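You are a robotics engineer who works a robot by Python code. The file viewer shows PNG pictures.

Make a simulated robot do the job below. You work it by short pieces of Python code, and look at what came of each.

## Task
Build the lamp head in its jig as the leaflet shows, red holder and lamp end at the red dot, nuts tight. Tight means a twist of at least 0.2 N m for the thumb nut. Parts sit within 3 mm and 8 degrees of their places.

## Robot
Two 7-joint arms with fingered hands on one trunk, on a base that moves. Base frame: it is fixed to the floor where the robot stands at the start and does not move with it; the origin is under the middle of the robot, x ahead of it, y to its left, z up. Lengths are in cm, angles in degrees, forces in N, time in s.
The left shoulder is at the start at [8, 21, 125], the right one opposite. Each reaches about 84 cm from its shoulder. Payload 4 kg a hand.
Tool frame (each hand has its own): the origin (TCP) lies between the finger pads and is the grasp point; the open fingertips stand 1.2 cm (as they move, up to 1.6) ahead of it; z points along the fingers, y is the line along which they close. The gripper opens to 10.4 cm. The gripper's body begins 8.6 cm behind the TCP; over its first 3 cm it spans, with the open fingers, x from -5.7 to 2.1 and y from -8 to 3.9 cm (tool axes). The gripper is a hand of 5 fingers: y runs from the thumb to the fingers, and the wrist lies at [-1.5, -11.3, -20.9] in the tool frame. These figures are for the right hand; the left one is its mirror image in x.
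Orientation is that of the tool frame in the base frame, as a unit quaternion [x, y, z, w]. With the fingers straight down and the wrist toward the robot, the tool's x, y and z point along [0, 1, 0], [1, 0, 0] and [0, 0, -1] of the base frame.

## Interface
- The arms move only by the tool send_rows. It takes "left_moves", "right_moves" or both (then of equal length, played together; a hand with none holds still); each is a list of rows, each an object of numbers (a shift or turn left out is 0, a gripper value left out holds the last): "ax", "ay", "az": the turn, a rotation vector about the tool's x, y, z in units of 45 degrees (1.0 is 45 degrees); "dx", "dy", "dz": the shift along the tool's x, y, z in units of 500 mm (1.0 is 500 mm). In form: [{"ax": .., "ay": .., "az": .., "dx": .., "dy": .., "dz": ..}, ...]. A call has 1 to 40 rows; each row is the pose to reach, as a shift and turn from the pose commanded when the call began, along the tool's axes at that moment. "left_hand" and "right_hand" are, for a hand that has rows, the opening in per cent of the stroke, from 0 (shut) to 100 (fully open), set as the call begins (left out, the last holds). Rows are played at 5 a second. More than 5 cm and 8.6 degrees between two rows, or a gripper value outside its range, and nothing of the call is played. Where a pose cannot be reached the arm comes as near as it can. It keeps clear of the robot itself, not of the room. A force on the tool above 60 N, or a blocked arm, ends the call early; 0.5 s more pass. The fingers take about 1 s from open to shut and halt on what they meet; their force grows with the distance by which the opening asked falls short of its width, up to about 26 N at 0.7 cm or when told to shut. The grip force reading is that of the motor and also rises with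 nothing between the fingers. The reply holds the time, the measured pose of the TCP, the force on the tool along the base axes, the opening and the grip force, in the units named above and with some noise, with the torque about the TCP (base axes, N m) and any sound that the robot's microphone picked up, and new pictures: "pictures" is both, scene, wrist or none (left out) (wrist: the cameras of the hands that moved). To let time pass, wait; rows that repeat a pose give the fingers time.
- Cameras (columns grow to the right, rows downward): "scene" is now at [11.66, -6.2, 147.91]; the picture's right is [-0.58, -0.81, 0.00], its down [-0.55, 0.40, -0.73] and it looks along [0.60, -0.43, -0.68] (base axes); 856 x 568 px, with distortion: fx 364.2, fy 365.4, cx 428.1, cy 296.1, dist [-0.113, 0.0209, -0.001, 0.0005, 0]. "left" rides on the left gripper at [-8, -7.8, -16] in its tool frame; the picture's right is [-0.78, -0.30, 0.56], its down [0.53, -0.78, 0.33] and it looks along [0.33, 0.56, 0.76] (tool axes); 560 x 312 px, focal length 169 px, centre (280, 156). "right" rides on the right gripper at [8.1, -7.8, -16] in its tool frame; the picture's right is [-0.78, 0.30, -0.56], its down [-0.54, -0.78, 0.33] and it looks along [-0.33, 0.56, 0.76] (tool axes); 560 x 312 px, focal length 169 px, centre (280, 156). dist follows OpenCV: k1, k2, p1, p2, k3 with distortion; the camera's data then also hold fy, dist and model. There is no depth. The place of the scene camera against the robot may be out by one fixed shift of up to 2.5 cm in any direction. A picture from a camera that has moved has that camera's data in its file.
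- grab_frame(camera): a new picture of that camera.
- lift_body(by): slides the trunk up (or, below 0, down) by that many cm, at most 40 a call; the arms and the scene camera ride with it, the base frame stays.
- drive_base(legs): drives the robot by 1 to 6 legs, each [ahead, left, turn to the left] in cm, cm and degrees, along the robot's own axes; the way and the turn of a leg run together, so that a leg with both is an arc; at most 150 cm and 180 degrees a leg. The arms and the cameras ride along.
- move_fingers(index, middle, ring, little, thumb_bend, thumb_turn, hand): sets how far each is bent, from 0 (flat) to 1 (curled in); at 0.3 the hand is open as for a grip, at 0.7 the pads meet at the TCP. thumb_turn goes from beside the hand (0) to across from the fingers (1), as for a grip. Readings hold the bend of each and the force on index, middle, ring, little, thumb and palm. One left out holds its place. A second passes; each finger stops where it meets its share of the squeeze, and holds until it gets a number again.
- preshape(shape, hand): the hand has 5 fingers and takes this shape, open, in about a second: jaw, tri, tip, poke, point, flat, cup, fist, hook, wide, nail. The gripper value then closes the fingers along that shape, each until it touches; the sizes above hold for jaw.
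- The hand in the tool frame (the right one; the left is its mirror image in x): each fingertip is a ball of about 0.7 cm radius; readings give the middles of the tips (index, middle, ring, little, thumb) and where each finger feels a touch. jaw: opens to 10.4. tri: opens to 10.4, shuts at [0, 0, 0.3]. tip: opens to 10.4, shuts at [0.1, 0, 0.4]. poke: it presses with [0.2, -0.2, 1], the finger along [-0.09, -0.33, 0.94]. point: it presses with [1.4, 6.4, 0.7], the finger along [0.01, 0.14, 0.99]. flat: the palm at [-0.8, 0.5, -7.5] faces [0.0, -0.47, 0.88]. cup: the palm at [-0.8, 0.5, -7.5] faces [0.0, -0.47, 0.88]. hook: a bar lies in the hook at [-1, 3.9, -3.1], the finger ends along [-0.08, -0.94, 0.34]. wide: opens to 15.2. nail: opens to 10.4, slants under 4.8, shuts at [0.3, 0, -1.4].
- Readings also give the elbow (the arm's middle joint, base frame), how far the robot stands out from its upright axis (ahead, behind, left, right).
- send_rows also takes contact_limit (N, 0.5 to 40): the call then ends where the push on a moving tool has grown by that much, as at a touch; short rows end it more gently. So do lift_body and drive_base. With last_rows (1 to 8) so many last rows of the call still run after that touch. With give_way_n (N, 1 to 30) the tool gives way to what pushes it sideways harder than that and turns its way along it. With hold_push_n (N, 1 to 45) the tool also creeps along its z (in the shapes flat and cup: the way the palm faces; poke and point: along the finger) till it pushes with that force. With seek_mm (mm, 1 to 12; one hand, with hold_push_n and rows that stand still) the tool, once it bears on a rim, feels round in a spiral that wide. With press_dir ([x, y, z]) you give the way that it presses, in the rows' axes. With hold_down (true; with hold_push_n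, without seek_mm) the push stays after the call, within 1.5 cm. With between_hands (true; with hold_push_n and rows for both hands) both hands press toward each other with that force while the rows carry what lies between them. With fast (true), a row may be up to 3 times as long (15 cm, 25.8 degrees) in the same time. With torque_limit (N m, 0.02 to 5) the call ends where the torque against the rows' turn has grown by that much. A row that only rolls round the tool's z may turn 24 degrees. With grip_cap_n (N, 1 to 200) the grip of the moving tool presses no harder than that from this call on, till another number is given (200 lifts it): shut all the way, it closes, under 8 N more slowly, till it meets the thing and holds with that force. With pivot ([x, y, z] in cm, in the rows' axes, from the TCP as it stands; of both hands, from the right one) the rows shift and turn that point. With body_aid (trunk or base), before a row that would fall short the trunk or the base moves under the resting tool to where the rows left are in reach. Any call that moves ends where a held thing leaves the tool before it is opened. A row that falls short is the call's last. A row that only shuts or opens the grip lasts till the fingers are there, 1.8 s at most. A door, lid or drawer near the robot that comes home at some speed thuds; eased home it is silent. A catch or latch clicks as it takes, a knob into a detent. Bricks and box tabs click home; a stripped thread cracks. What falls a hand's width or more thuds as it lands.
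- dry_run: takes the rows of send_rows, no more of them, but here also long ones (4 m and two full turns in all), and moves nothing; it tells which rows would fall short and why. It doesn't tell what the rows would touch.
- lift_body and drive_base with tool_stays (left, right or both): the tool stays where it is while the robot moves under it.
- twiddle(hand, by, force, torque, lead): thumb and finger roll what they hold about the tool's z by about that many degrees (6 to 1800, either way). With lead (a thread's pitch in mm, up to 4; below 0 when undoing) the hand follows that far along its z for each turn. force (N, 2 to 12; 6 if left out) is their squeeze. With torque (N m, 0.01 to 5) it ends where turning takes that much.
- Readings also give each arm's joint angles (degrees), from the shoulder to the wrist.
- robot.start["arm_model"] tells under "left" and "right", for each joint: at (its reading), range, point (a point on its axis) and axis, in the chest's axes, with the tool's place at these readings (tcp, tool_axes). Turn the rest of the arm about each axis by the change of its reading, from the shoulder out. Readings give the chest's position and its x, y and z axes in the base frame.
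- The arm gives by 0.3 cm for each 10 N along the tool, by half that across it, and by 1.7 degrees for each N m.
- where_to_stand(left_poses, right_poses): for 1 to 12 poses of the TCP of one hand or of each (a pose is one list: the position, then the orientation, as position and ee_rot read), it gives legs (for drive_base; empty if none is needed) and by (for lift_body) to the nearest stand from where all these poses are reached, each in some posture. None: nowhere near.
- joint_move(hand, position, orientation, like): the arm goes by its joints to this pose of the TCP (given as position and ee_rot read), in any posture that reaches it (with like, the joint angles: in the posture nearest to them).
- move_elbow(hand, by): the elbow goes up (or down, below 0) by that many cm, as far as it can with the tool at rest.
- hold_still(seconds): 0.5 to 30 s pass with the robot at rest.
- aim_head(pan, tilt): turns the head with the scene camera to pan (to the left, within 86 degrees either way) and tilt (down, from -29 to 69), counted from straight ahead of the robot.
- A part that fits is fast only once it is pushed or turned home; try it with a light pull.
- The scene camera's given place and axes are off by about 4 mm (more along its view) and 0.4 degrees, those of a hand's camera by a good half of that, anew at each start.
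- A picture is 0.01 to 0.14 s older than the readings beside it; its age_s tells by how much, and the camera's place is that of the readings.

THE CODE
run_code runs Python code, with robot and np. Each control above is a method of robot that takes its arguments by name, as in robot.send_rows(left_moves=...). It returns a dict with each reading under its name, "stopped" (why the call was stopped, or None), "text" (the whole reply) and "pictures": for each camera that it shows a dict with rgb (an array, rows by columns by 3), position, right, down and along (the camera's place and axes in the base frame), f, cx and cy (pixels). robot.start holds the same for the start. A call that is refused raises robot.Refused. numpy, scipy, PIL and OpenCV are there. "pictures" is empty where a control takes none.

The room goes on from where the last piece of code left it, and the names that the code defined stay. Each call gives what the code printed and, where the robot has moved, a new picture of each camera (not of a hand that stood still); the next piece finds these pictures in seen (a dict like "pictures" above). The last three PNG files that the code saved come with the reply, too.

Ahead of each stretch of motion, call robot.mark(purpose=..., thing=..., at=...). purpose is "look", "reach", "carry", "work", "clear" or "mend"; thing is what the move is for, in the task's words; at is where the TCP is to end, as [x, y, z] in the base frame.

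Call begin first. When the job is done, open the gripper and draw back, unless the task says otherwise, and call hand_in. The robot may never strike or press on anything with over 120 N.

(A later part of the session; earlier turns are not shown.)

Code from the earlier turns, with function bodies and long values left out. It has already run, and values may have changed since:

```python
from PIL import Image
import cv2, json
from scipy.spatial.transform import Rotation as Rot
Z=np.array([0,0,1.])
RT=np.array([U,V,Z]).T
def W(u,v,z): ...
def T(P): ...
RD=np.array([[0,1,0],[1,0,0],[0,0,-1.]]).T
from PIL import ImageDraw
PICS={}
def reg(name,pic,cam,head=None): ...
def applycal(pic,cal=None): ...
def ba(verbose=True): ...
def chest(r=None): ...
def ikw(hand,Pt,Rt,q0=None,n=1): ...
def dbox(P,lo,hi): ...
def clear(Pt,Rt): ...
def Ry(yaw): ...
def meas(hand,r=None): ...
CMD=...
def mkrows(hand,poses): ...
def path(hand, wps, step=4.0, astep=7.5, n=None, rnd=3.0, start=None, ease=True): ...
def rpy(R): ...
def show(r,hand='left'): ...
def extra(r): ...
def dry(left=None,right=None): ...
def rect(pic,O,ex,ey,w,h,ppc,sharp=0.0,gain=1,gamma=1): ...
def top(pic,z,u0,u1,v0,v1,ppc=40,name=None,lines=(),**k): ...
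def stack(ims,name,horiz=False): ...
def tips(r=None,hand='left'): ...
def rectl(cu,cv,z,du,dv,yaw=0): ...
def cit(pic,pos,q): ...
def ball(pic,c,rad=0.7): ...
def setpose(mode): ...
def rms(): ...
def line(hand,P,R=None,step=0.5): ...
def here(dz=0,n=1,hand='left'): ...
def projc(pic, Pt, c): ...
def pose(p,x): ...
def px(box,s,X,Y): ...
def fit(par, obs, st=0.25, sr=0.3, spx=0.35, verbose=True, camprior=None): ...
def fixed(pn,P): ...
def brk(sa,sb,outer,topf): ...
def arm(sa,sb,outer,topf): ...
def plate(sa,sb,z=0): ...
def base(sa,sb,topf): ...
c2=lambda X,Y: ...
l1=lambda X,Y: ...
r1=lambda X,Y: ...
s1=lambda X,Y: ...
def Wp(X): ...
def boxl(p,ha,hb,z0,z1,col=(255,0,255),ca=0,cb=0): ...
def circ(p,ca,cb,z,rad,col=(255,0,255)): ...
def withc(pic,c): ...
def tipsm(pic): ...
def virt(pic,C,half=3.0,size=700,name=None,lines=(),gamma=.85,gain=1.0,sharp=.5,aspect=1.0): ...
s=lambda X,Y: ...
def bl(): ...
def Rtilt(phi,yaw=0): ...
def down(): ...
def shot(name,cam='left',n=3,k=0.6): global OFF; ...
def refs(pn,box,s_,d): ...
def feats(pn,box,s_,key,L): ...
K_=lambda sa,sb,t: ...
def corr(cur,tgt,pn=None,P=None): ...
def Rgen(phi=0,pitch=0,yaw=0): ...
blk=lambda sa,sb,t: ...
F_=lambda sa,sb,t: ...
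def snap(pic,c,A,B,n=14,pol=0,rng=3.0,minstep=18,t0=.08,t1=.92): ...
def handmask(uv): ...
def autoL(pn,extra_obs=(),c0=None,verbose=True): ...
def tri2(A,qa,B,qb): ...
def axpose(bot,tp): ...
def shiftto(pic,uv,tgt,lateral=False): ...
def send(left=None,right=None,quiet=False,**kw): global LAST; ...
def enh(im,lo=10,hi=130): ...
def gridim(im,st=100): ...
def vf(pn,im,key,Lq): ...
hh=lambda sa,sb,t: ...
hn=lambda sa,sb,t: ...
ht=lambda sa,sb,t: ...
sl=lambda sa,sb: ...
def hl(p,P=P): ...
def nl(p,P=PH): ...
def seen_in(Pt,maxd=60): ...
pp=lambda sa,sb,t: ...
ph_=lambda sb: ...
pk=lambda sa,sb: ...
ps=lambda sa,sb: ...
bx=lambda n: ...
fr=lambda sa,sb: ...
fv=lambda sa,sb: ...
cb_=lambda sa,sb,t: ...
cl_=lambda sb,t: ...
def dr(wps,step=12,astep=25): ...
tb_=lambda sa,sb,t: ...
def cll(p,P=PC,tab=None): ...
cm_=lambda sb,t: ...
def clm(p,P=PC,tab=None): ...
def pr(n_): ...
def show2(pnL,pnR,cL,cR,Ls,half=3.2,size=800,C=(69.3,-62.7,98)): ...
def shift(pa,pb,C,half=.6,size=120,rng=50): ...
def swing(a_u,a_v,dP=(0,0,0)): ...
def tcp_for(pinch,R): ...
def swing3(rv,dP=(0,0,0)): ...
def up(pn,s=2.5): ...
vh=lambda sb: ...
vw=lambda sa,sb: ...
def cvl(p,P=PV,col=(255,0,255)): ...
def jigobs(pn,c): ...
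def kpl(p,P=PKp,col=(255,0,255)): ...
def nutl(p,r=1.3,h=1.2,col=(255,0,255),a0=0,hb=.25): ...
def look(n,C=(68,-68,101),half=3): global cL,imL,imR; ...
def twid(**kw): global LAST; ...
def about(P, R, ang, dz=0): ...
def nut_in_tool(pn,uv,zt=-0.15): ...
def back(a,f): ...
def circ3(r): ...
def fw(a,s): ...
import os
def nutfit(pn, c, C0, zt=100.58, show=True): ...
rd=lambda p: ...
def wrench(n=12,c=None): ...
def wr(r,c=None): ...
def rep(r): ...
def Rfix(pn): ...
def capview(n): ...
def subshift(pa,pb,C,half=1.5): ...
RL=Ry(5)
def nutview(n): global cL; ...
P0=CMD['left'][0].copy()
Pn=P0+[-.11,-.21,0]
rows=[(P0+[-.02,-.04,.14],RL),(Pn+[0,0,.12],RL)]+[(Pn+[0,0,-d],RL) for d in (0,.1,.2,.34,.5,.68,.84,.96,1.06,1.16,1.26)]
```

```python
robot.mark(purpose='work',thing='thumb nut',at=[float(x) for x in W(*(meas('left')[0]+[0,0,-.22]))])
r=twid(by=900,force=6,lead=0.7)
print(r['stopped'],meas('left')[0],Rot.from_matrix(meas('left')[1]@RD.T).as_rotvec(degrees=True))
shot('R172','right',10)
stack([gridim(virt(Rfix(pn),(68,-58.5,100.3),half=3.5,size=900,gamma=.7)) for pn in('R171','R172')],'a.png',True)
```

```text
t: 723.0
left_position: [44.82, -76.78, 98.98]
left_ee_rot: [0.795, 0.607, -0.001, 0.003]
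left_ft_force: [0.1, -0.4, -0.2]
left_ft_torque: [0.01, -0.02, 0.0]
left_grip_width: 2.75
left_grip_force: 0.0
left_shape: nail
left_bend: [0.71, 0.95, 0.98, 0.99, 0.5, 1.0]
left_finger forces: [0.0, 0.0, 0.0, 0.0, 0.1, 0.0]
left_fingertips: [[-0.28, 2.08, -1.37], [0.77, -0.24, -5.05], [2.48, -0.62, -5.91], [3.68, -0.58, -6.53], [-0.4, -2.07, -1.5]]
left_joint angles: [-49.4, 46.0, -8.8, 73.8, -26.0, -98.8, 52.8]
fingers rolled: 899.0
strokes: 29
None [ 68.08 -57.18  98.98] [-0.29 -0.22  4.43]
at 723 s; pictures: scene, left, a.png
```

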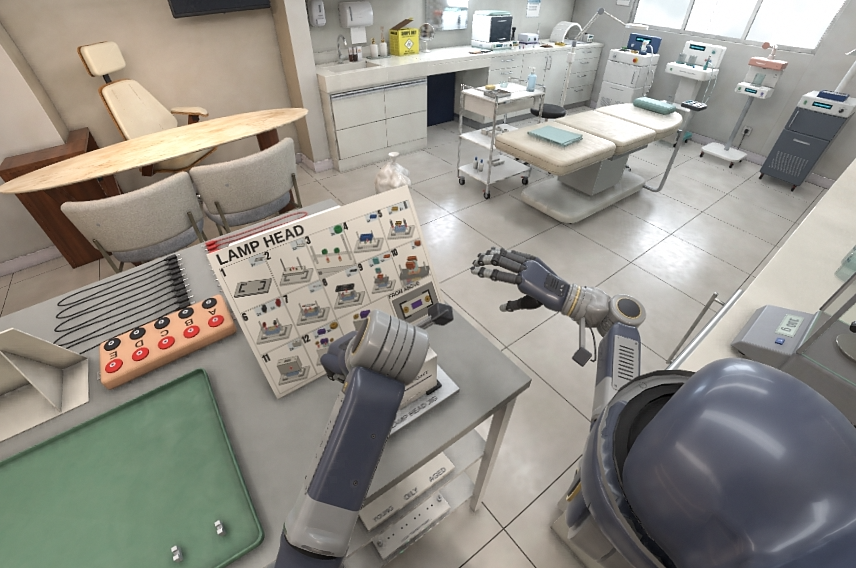

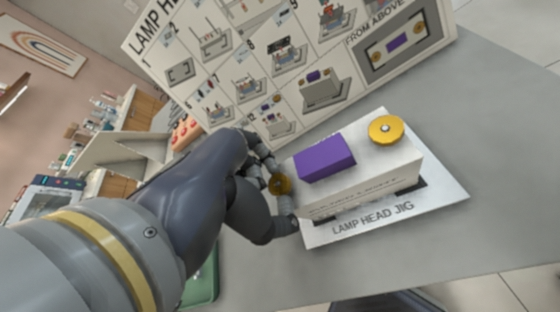

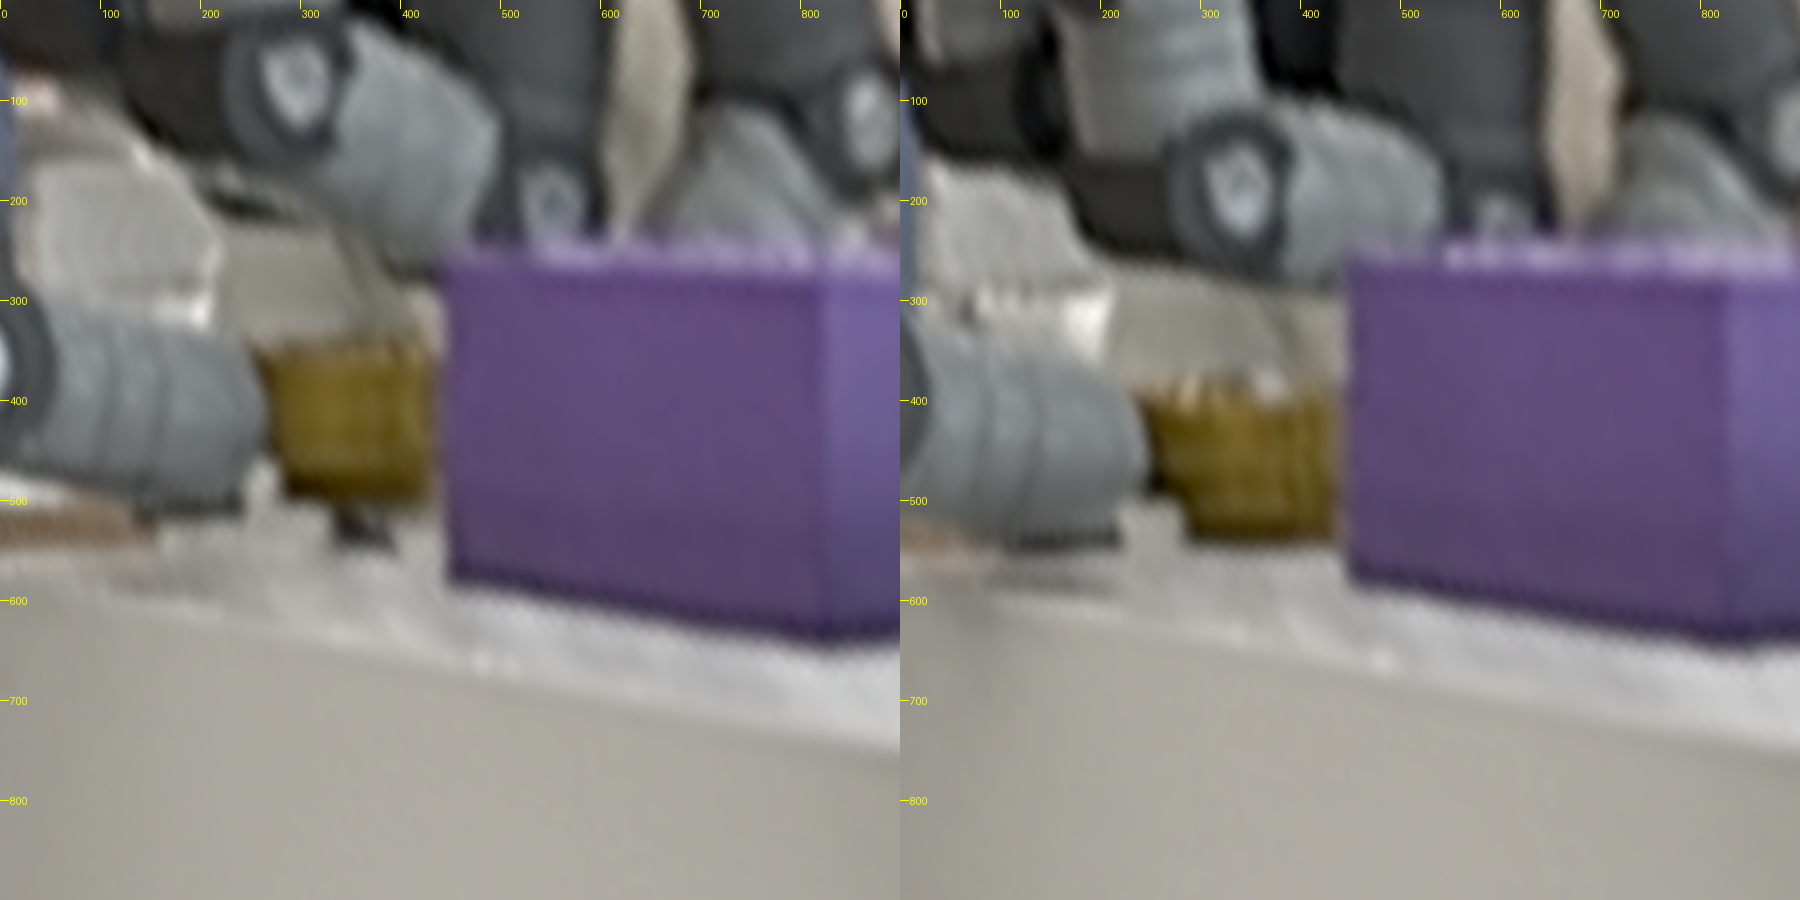

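```python
r=twid(by=400,force=6,lead=0.4)
print(r['stopped'],meas('left')[0],Rot.from_matrix(meas('left')[1]@RD.T).as_rotvec(degrees=True))
shot('R173','right',10)
stack([gridim(virt(Rfix(pn),(68,-58.5,100.3),half=3.5,size=900,gamma=.7)) for pn in('R172','R173')],'a.png',True)
for C in [(68,-57.2,100.2),(66.8,-65,101.8),(66.8,-60.2,101.8),(65.2,-69.4,99.3)]: print(C,subshift('R172','R173',C,half=.7))
```

```text
t: 762.4
left_position: [45.79, -76.62, 98.76]
left_ee_rot: [0.987, 0.157, -0.001, 0.012]
left_ft_force: [-0.9, 1.2, 7.4]
left_mean force: [1.18, 0.94, 4.63]
left_ft_torque: [-0.14, -0.02, -0.02]
left_grip_width: 2.81
left_grip_force: 0.0
left_shape: nail
left_bend: [0.71, 0.93, 0.95, 0.96, 0.5, 1.0]
left_finger forces: [6.3, 0.0, 0.0, 0.0, 0.0, 0.0]
left_fingertips: [[-0.19, 2.11, -1.41], [0.74, -0.41, -4.7], [2.5, -0.68, -5.54], [3.6, -0.79, -6.19], [-0.25, -2.19, -1.46]]
left_touch: [[-0.54, 1.66, -0.66], -, -, -, -]
left_joint angles: [-34.5, 40.8, -8.0, 82.0, 11.2, -84.3, -6.4]
fingers rolled: 400.0
strokes: 12
None [ 68.94 -56.7   98.76] [ -0.92  -1.1  -52.22]
(68, -57.2, 100.2) ([-0.02800000086426735, 0.07999999821186066], 0.84)
(66.8, -65, 101.8) ([0.33899998664855957, 0.10999999940395355], 0.71)
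(66.8, -60.2, 101.8) None
(65.2, -69.4, 99.3) ([0.07599999755620956, 0.02500000037252903], 0.98)
at 762 s; pictures: scene, left, a.png
```

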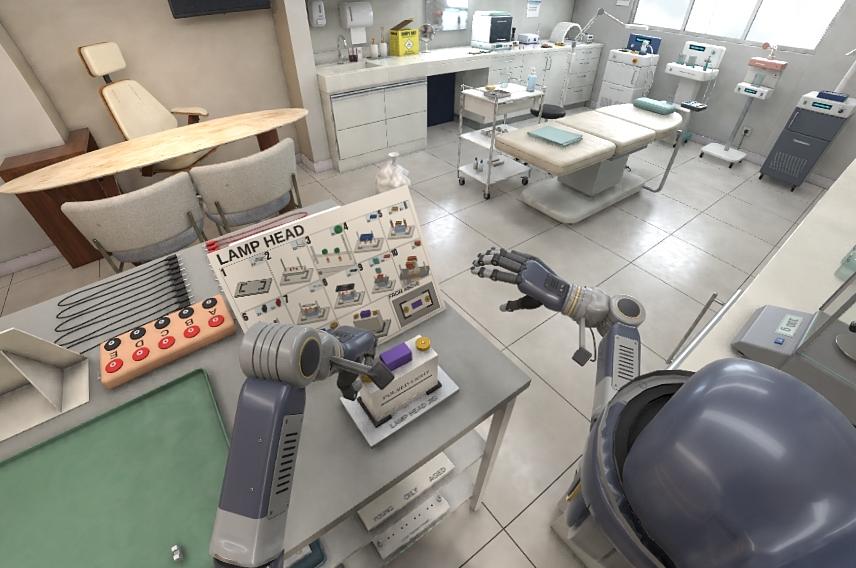

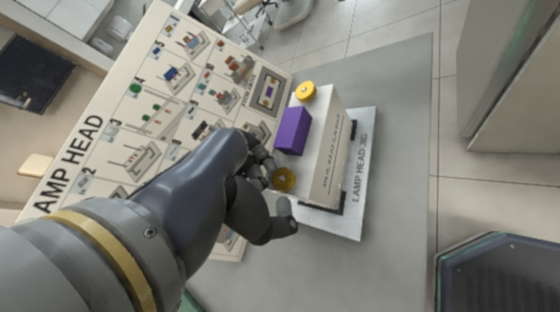

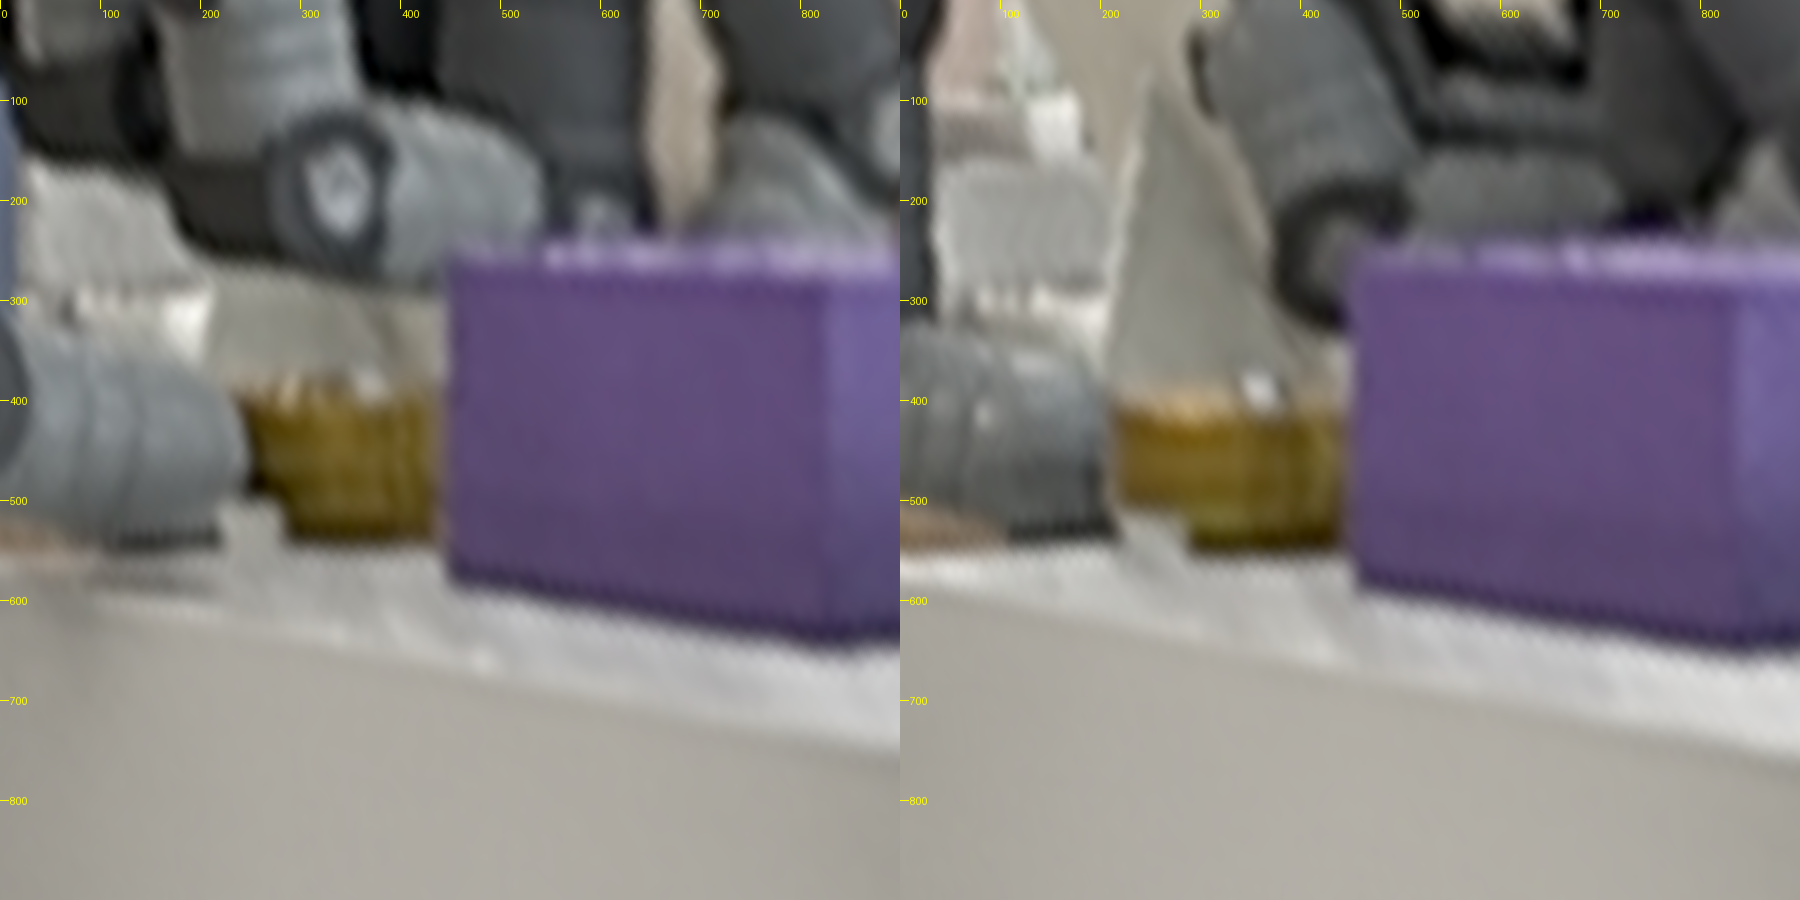

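```python
Pm,Rm=meas('left');CMD['left']=(Pm+[0,0,-.45],Ry(-51.5));OFF=np.zeros(3)
P0,R0c=CMD['left']
robot.mark(purpose='clear',thing='thumb nut',at=[float(x) for x in W(68.2,-57.2,104)])
rows=[(P0+[0,0,.5],R0c),(P0+[0,0,1.5],R0c)]+path('left',[(P0+[-.2,0,4.2],Ry(-42)),((68.25,-57.25,104.2),Ry(30))],step=1.5,astep=8,rnd=1,start=(P0+[0,0,1.5],R0c))
print(len(rows),robot.dry_run(left_moves=mkrows('left',rows))['text'][:60])
r=send(left=rows)
robot.mark(purpose='reach',thing='thumb nut',at=[float(x) for x in W(68.1,-57.25,101.8)])
LAST=robot.preshape(shape='tri',hand='left')
r=send(left=here(0,3)+here(-.4)+here(-1.0)+here(-1.4),left_hand=0,grip_cap_n=26)
print(r['left_fingertips'],r['left_bend']);c=circ3(r)
shot('L174','left',8,k=1);shot('R174','right',12);cL=autoL('L174')
p_=withc(PICS['L174'],cL);tp=tipsm(PICS['L174'])+cL[:3];print(tp[[0,1,4]])
NLl=np.array([68.03,-57.28,99.35,0,0,0]);p2=Rfix('R174')
a=gridim(virt(p_,(68,-57.7,101),half=4.5,size=900,gamma=.7,lines=nutl(NLl,h=1.27)+[ball(p_,W(*t)) for t in tp[[0,1,4]]]))
b=gridim(virt(p2,(68,-57.2,101.8),half=3.2,size=900,gamma=.7,lines=nutl(NLl,h=1.27)+[ball(p2,W(*t)) for t in tp[[0,1,4]]]));stack([a,b],'a.png',True)
```

```text
15 every row is in reach
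left fingertips at the last pose, as n
left t 765.7 stop: None | P [ 68.22 -57.17 104.59] rot [-1.45 -0.25 29.19] dCmd [-0.03  0.08  0.39] F [0.5  0.07 0.9 ] Tq [ 0.03 -0.02 -0.06] w 2.74 gf 0.1 ff [0.0, 0.0, 0.0, 0.0, 0.1, 0.0]
   > left joints allow a turn about the tool's z of: [190.0, -50.0]
left t 771.8 stop: None | P [ 68.1  -57.2  103.25] rot [-1.45 -0.25 29.35] dCmd [-0.15  0.05  0.45] F [ 0.17 -0.47  0.  ] Tq [ 0.    0.02 -0.01] w 0.0 gf 26.0 ff [0.0, 0.0, 0.0, 0.0, 0.0, 0.0]
   > left joints allow a turn about the tool's z of: [190.0, -50.0]
[[-0.9, 0.35, 0.37], [0.96, 0.0, 0.36], [2.51, -0.61, -6.33], [3.63, -0.76, -6.89], [0.03, -0.09, 0.04]] [0.7, 0.72, 1.0, 1.0, 0.73, 1.0]
tips [[-0.9, 0.35], [0.96, 0.0], [0.03, -0.09]] centre [0.32 1.73] r 1.85 F tool [-0.5 -0.1  0. ]
L174 cmd [ 68.25 -57.25 102.8 ] reading-cmd [-0.15  0.05  0.45] cam-cmd [ 0.02 -0.05  0.52] OFF [-0.06 -0.    0.48]
L174 corr [ 0.02  0.15  0.24  0.05 -0.05  0.15] [(14, -0.0, 0.09), (14, -0.05, 0.1), (13, -0.01, 0.11)]
[[ 68.96 -57.72 103.17]
 [ 67.74 -56.27 103.14]
 [ 68.12 -57.12 103.48]]
at 772 s; pictures: scene, left, a.png
```

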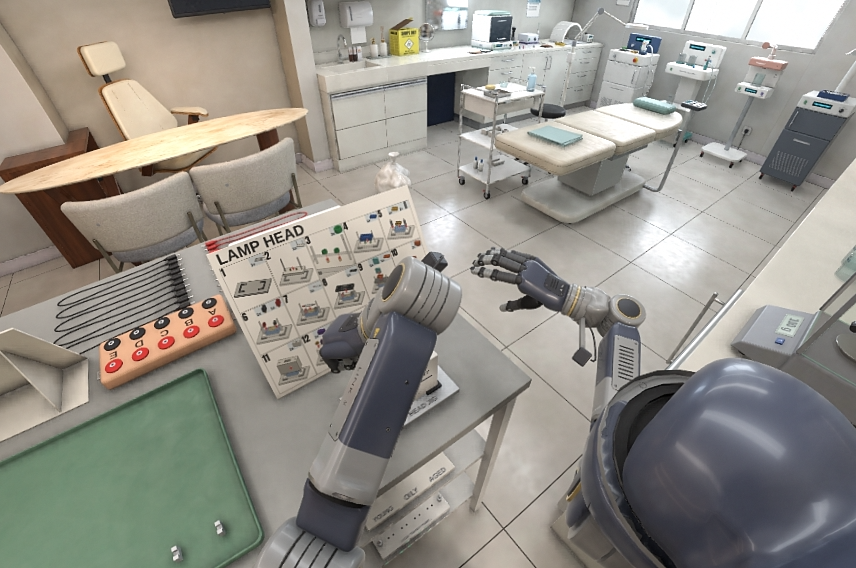

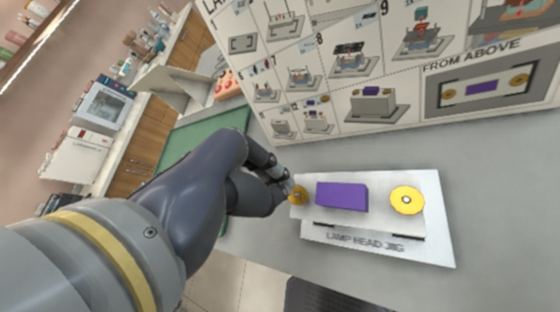

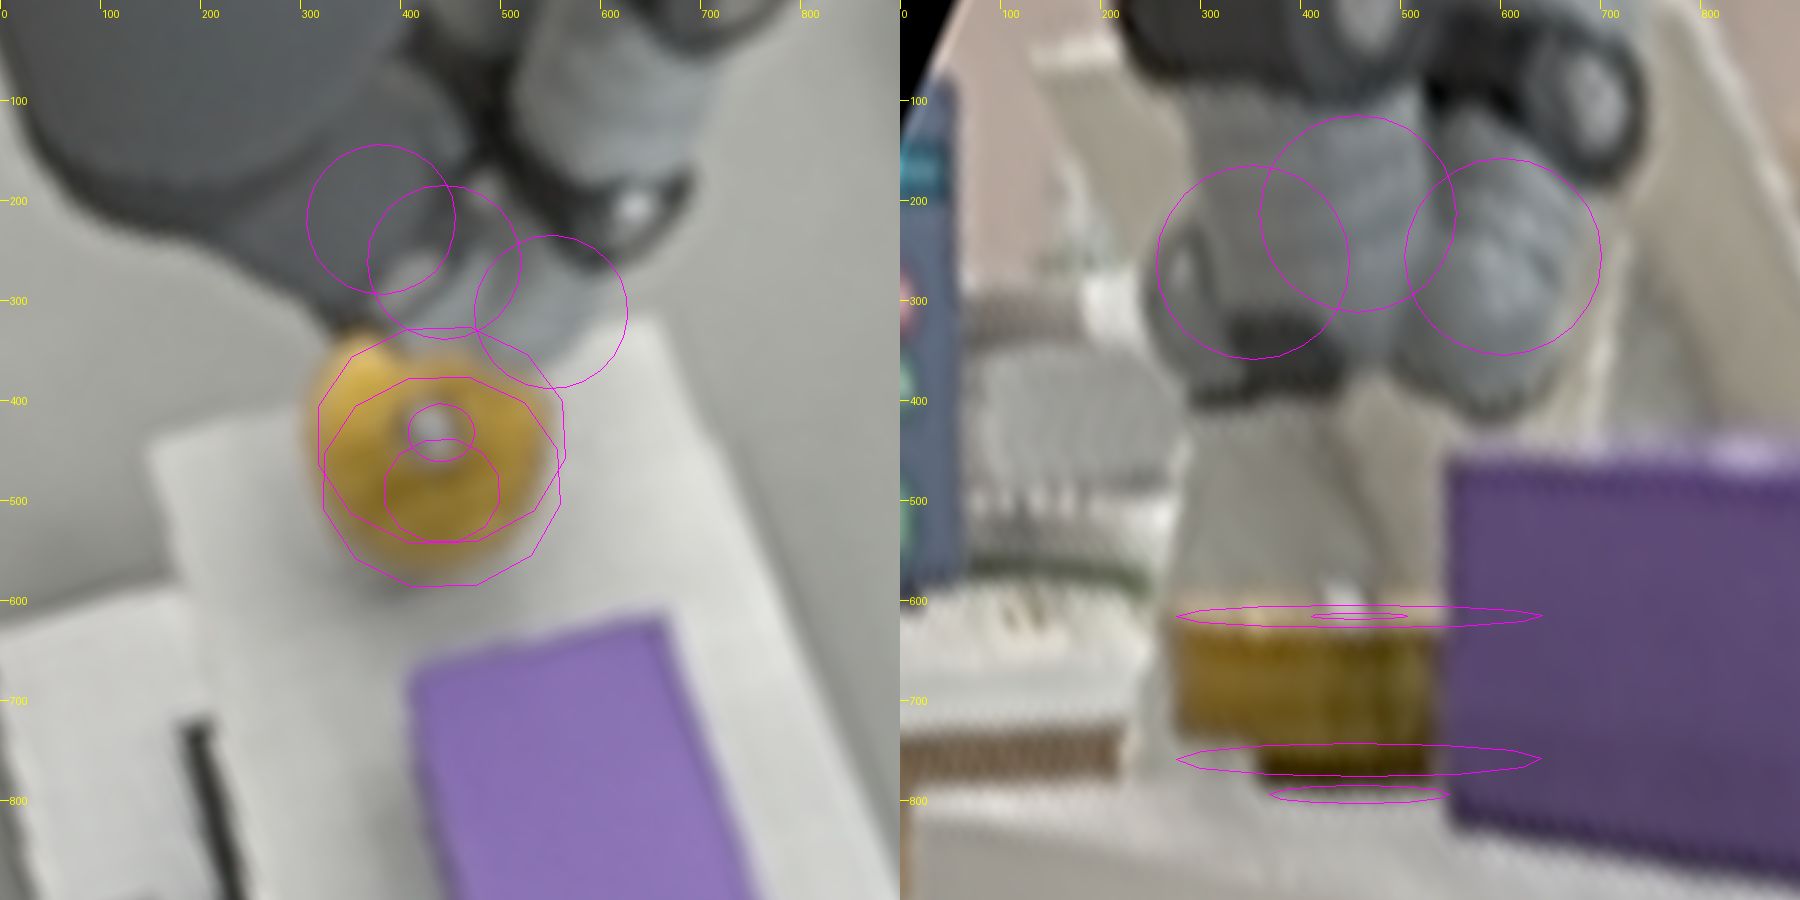

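```python
def rodtool(pn,C0,zt=100.8,dz=None):
    pic=PICS[pn];im=virt(pic,C0,half=2.0,size=400,gamma=1,sharp=0);A=np.array(im).astype(float)
    yel=(A[...,0]-A[...,2])/(A.sum(2)+30);m=(yel>0.5*np.percentile(yel[yel>0.08],60)).astype(np.uint8)
    cs,_=cv2.findContours(m,cv2.RETR_EXTERNAL,cv2.CHAIN_APPROX_NONE);h=cv2.convexHull(max(cs,key=cv2.contourArea));M=np.zeros_like(m);cv2.fillPoly(M,[h],1)
    D=cv2.distanceTransform(M,cv2.DIST_L2,5);inner=D>0.45*D.max()
    y0=np.percentile(yel[m>0],50);w=np.clip(y0*0.75-yel,0,None)*inner
    yy,xx=np.mgrid[:400,:400];X,Y=(w*xx).sum()/w.sum(),(w*yy).sum()/w.sum()
    o=np.array(pic['position']);Cw=W(*C0);d=Cw-o;d/=np.linalg.norm(d);ex=np.cross(d,Z);ex/=np.linalg.norm(ex);ey=np.cross(d,ex)
    ray=Cw+ex*(X/100-2)+ey*(Y/100-2)-o;Q=T(o+ray*(zt-o[2])/ray[2]);Rt=RT.T@pic['Rt'];nt=Rt.T@(Q-pic['tcpm'])
    ImageDraw.Draw(im).ellipse([X-4,Y-4,X+4,Y+4],outline=(255,0,0));return Q,nt,im
ims=[]
for pn,ref in(('L136',(-.2,-.09)),('L142',(.43,.06)),('L143',(.43,-.09)),('L145',(-.33,0)),('L146',(-.4,.24)),('L147',(-.59,.26)),('L148',(-.71,.28)),('L151',(-.75,.1))):
    Q,nt,im=rodtool(pn,(68.1,-68.2,100.6));ims.append(im);print(pn,Q.round(2),nt.round(2),'bias',(nt[:2]-ref).round(2),'tcpz',PICS[pn]['tcpm'][2].round(2))
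for pn in('L150','L144','L141','L153','L167'):
    Q,nt,im=rodtool(pn,(68.1,-68.2,100.6));print(pn,Q.round(2),nt.round(2))
Q,nt,im=rodtool('L174',(68.05,-57.25,100.6));ims[-1]=im;print('L174',Q.round(2),nt.round(2),PICS['L174']['tcpm'])
stack(ims[:4],'t1.png',True);stack(ims[4:],'t2.png',True);stack([Image.open('t1.png'),Image.open('t2.png')],'a.png');os.remove('t1.png');os.remove('t2.png')
```

```text
L136 [ 67.95 -68.69 100.8 ] [-0.18 -0.21 -0.05] bias [ 0.02 -0.12] tcpz 100.75
L142 [ 67.97 -68.46 100.8 ] [ 0.61 -0.1  -0.11] bias [ 0.18 -0.16] tcpz 100.69
L143 [ 68.   -68.49 100.8 ] [ 0.41 -0.2  -0.07] bias [-0.02 -0.11] tcpz 100.73
L145 [ 68.02 -68.55 100.8 ] [-0.24 -0.1   0.06] bias [ 0.09 -0.1 ] tcpz 100.85
L146 [ 68.18 -68.52 100.8 ] [-0.36  0.1   0.03] bias [ 0.04 -0.14] tcpz 100.82
L147 [ 68.01 -68.49 100.8 ] [-0.48  0.1  -0.01] bias [ 0.11 -0.16] tcpz 100.78
L148 [ 68.06 -68.51 100.8 ] [-0.62  0.19  0.08] bias [ 0.09 -0.09] tcpz 100.88
L151 [ 68.3  -68.66 100.8 ] [-0.73  0.16 -0.05] bias [0.02 0.06] tcpz 100.75
L150 [ 67.96 -68.58 100.8 ] [-0.66 -0.15 -0.1 ]
L144 [ 67.98 -68.53 100.8 ] [ 0.04 -0.3   0.  ]
L141 [ 67.97 -68.59 100.8 ] [-0.06 -0.46 -0.1 ]
L153 [ 68.06 -68.32 100.8 ] [-5.83 -0.13  0.49]
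L167 [ 68.04 -68.28 100.8 ] [-11.11  -0.27   0.31]
L174 [ 67.86 -57.65 100.8 ] [-0.13 -0.48  2.49] [ 68.19 -57.25 103.28]
at 772 s; pictures: a.png
```

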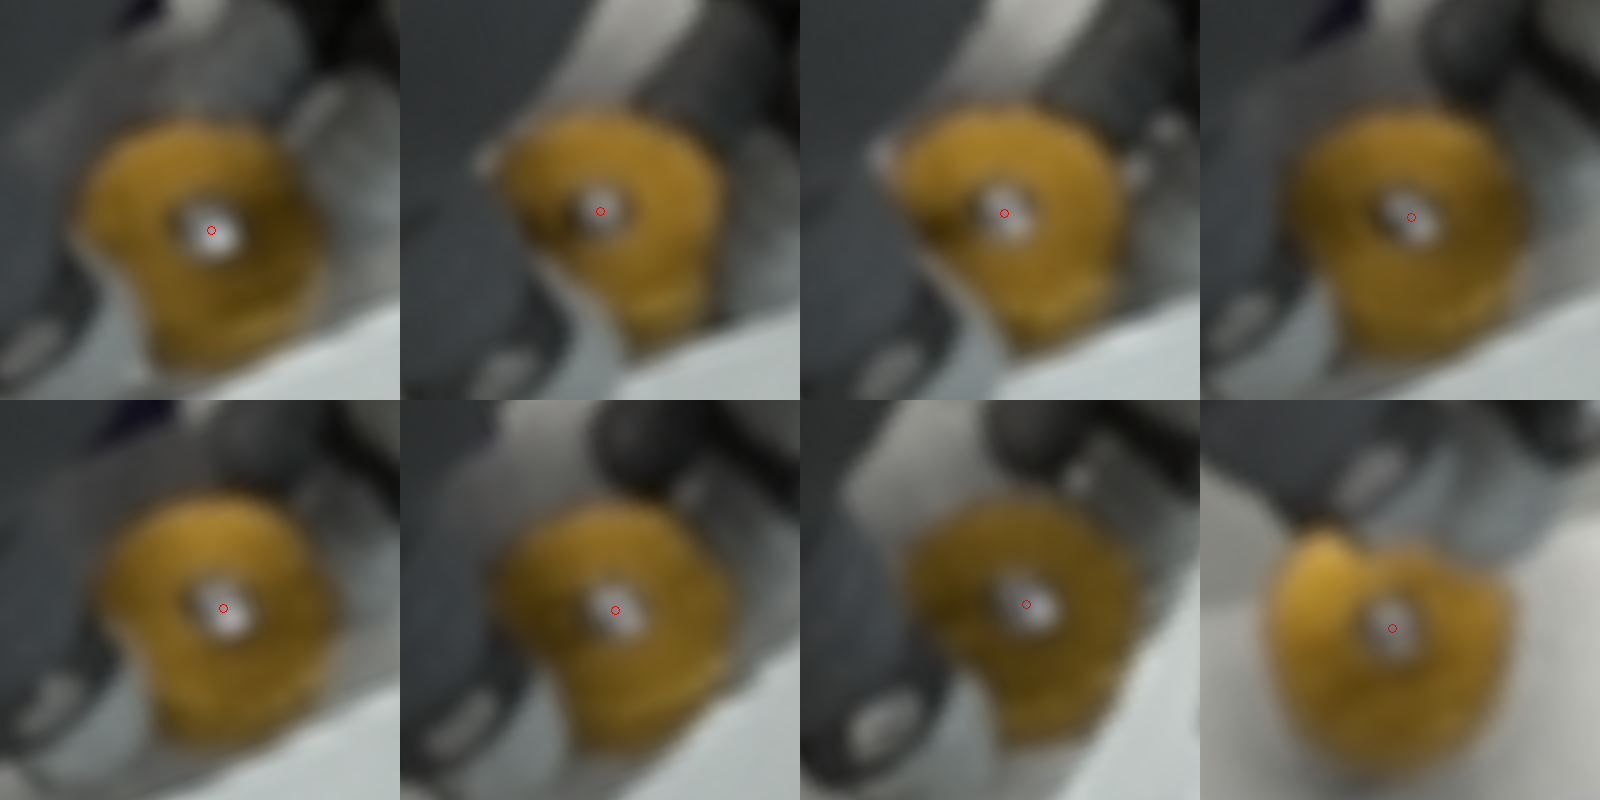

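```python
Pm=PICS['L174']['tcpm'].copy();CMD['left']=(Pm,RT.T@PICS['L174']['Rt']);print(rpy(CMD['left'][1]),rpy(meas('left')[1]));OFF=np.zeros(3)
CMD['left']=(Pm,meas('left')[1])
RY=Ry(28);tg=np.array([67.93,-57.69,102.0])
robot.mark(purpose='reach',thing='thumb nut',at=[float(x) for x in W(67.93,-57.69,101.5)])
r=send(left=path('left',[(tg,RY)],step=.5),left_hand=11.5)
print(r['left_fingertips']);c=circ3(r)
def rimview(n,C):
    shot(f'L{n}','left',8,k=1);shot(f'R{n}','right',12)
    Q,nt,im=rodtool(f'L{n}',C);nt=nt[:2]-[.07,-.12];print('nut in tool',nt.round(2))
    a=gridim(virt(PICS[f'L{n}'],C,half=3.6,size=900,gamma=.7));a.paste(im.resize((250,250)),(0,650))
    b=gridim(virt(Rfix(f'R{n}'),np.array(C)+[0,.3,.4],half=3.2,size=900,gamma=.7));stack([a,b],'a.png',True);return nt
nt=rimview(175,(67.9,-57.6,100.6))
```

```text
[-1.39 -0.35 29.22] [-1.45 -0.25 29.35]
left t 773.8 stop: None | P [ 68.   -57.59 101.98] rot [ 0.32  0.06 27.89] dCmd [ 0.07  0.1  -0.02] F [ 0.73 -0.27  0.7 ] Tq [ 0.02 -0.02  0.  ] w 1.04 gf 0.1 ff [0.0, 1.1, 0.0, 0.0, 0.1, 0.1]
   > left_touch: [-, [0.68, 1.05, 1.18], -, -, -]
   > left joints allow a turn about the tool's z of: [180.0, -50.0]
[[-0.86, 1.31, 0.4], [0.92, 1.32, 0.4], [2.52, -0.61, -5.58], [3.57, -0.87, -6.22], [0.02, -1.45, 0.32]]
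tips [[-0.86, 1.31], [0.92, 1.32], [0.02, -1.45]] centre [0.04 0.08] r 1.53 F tool [-0.6  0.5 -0.7]
L175 cmd [ 67.93 -57.69 102.  ] reading-cmd [ 0.07  0.1  -0.02] cam-cmd [ 0.07 -0.01 -0.11] OFF [ 0.07  0.04 -0.07]
nut in tool [-0.04  0.07]
at 774 s; pictures: scene, left, a.png
```

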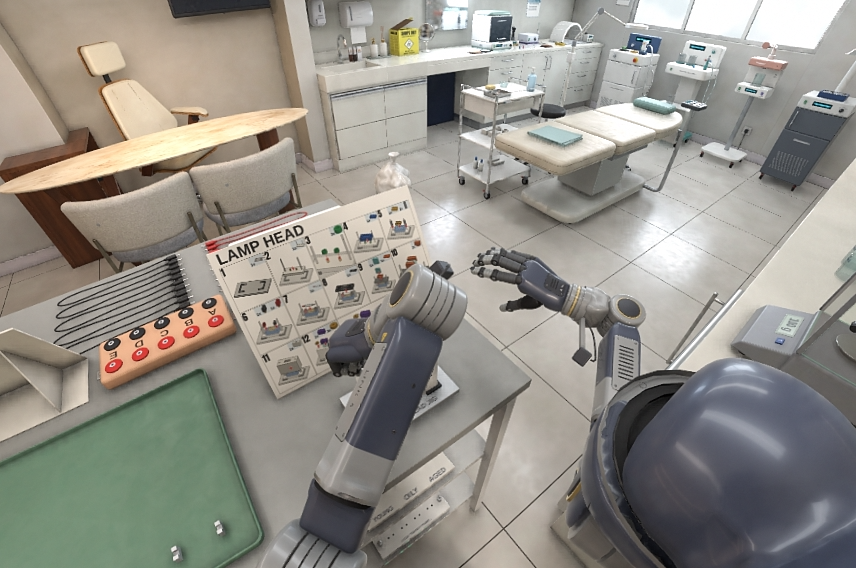

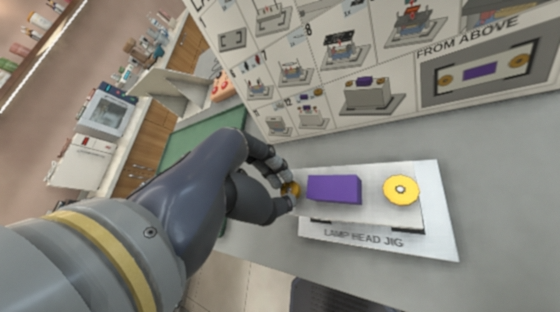

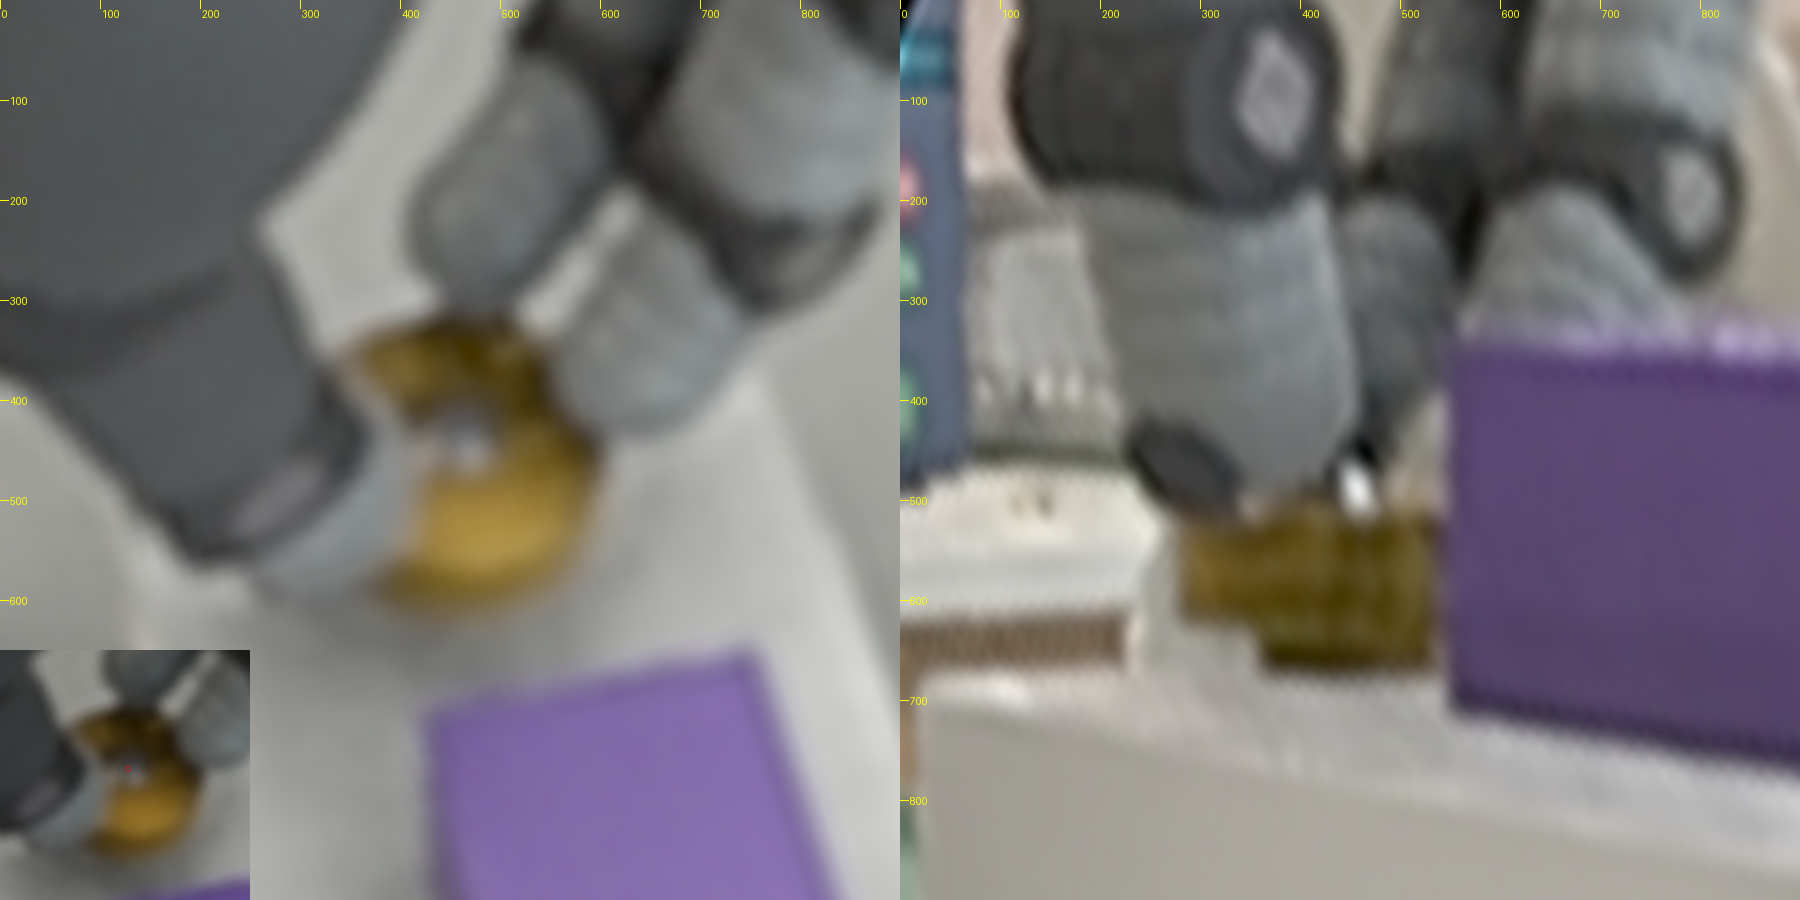

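```python
def rep3(r,c=None):
    t=np.array(r['left_fingertips'])[[0,1,4]];o=wr(r,c);print('   tips',t.tolist(),'ff',r['left_finger forces'],'Fnow',(meas('left',r)[1].T@RT.T@np.array(r['left_ft_force'])).round(1),'P',meas('left',r)[0],rpy(meas('left',r)[1]),r.get('stopped'));print('  ',[l for l in r['text'].split('\n') if l.startswith(('left_touch','heard'))]);return o
robot.mark(purpose='work',thing='thumb nut',at=[float(x) for x in W(67.95,-57.65,101.6)])
P0,R0c=CMD['left'];P1=P0-0.05*R0c[:,0]+[-.08,0,0]
r=send(left=[(P1,R0c)]*5,hold_push_n=14,quiet=True);rep3(r)
nt=rimview(176,(67.9,-57.6,100.6))
```

```text
t 775.3 F tool [ -0.6   2.2 -12.2] Tq tool [-0.1   0.01  0.02] about nut 0.02
   tips [[-0.86, 1.07, 0.36], [0.89, 1.24, 0.19], [-0.02, -0.99, 0.2]] ff [3.2, 7.4, 0.0, 0.0, 3.8, 0.1] Fnow [ -1.2   2.9 -13.6] P [ 67.96 -57.61 101.75] [ 0.18 -0.55 27.89] None
   ['left_touch: [[-0.84, 1.01, 0.98], [0.73, 0.82, 1.04], -, -, [-0.16, -1.15, 1.03]]']
L176 cmd [ 67.87 -57.73 101.82] reading-cmd [ 0.09  0.12 -0.07] cam-cmd [ 0.15  0.03 -0.07] OFF [ 0.12  0.08 -0.07]
nut in tool [-0.02 -0.14]
at 775 s; pictures: scene, a.png
```

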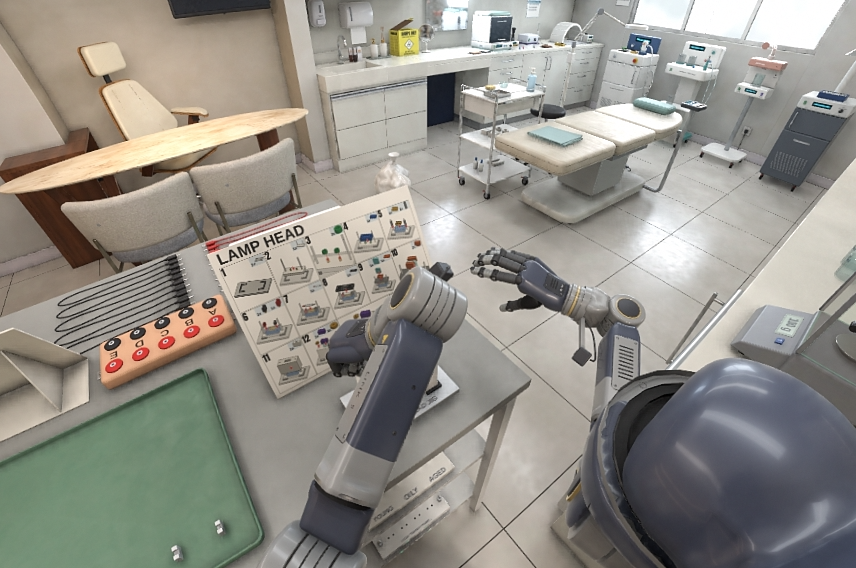

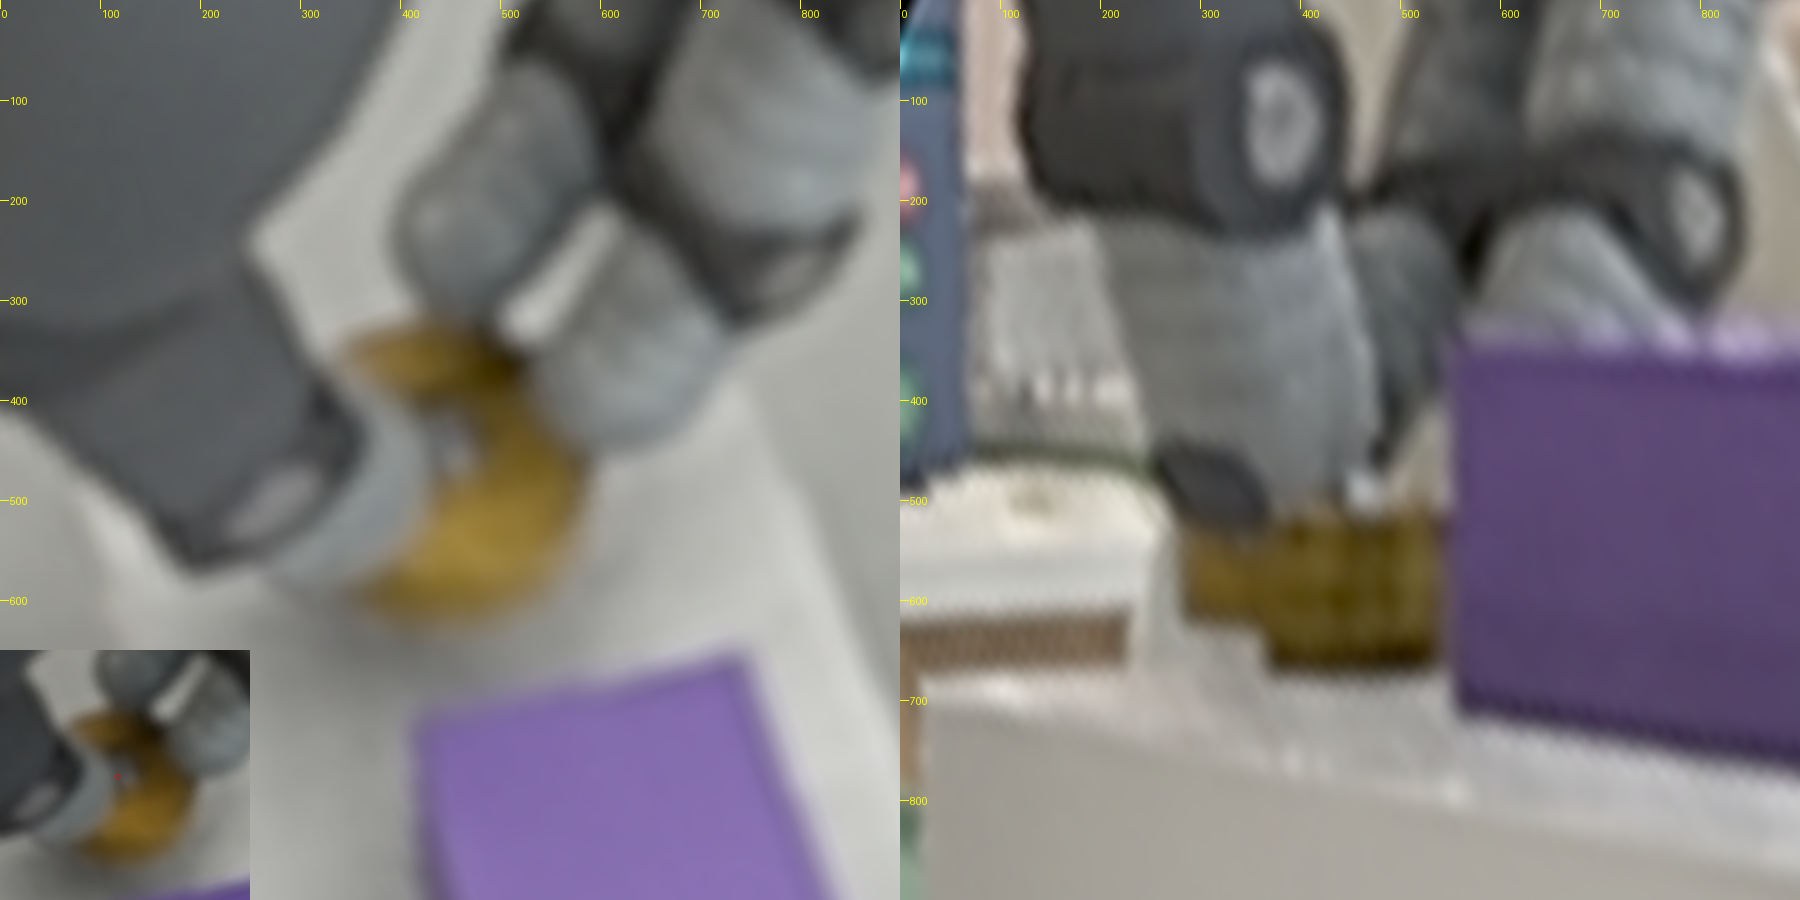

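```python
P0,R0c=CMD['left'];P0=P0.copy()
robot.mark(purpose='work',thing='thumb nut',at=[float(x) for x in W(67.7,-57.2,101.6)])
r=send(left=[(P0+[0,0,.6],R0c),(P0+[0,0,1.2],R0c)],quiet=True);rep3(r)
P0=CMD['left'][0].copy();P0[2]=meas('left')[0][2];CMD['left']=(P0,R0c)
tg=np.array([67.93,-57.69,102.15])+0.42*R0c[:,0]+0.06*R0c[:,1]
r=send(left=[((P0+tg)/2,R0c),(tg,R0c)],left_hand=17.5,quiet=True);rep3(r)
nt=rimview(177,(67.9,-57.6,100.6))
```

```text
t 776.6 F tool [-0.3 -0.2  0.6] Tq tool [0.03 0.   0.  ] about nut 0.0
   tips [[-0.93, 1.32, 0.45], [0.85, 1.27, 0.39], [0.0, -1.41, 0.15]] ff [0.1, 0.0, 0.0, 0.0, 0.0, 0.0] Fnow [-0.3 -0.2  0.6] P [ 67.79 -57.63 102.15] [ 0.39  0.15 27.89] stopped in row 2 (left hand): the held thing left the tool; the commanded pose is now the measured one
   []
t 777.4 F tool [ 0.5  0.4 -0.7] Tq tool [-0.02  0.01 -0.03] about nut -0.03
   tips [[-0.9, 1.57, 0.43], [0.85, 1.77, 0.44], [0.0, -1.68, 0.28]] ff [0.1, 0.1, 0.1, 0.0, 0.0, 0.0] Fnow [ 0.5  0.4 -0.7] P [ 67.75 -57.18 102.07] [ 0.39  0.15 27.89] None
   []
L177 cmd [ 67.79 -57.29 102.15] reading-cmd [-0.04  0.11 -0.08] cam-cmd [-0.04 -0.11  0.01] OFF [-0.04 -0.   -0.04]
nut in tool [-0.4   0.08]
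at 777 s; pictures: scene, left, a.png
```

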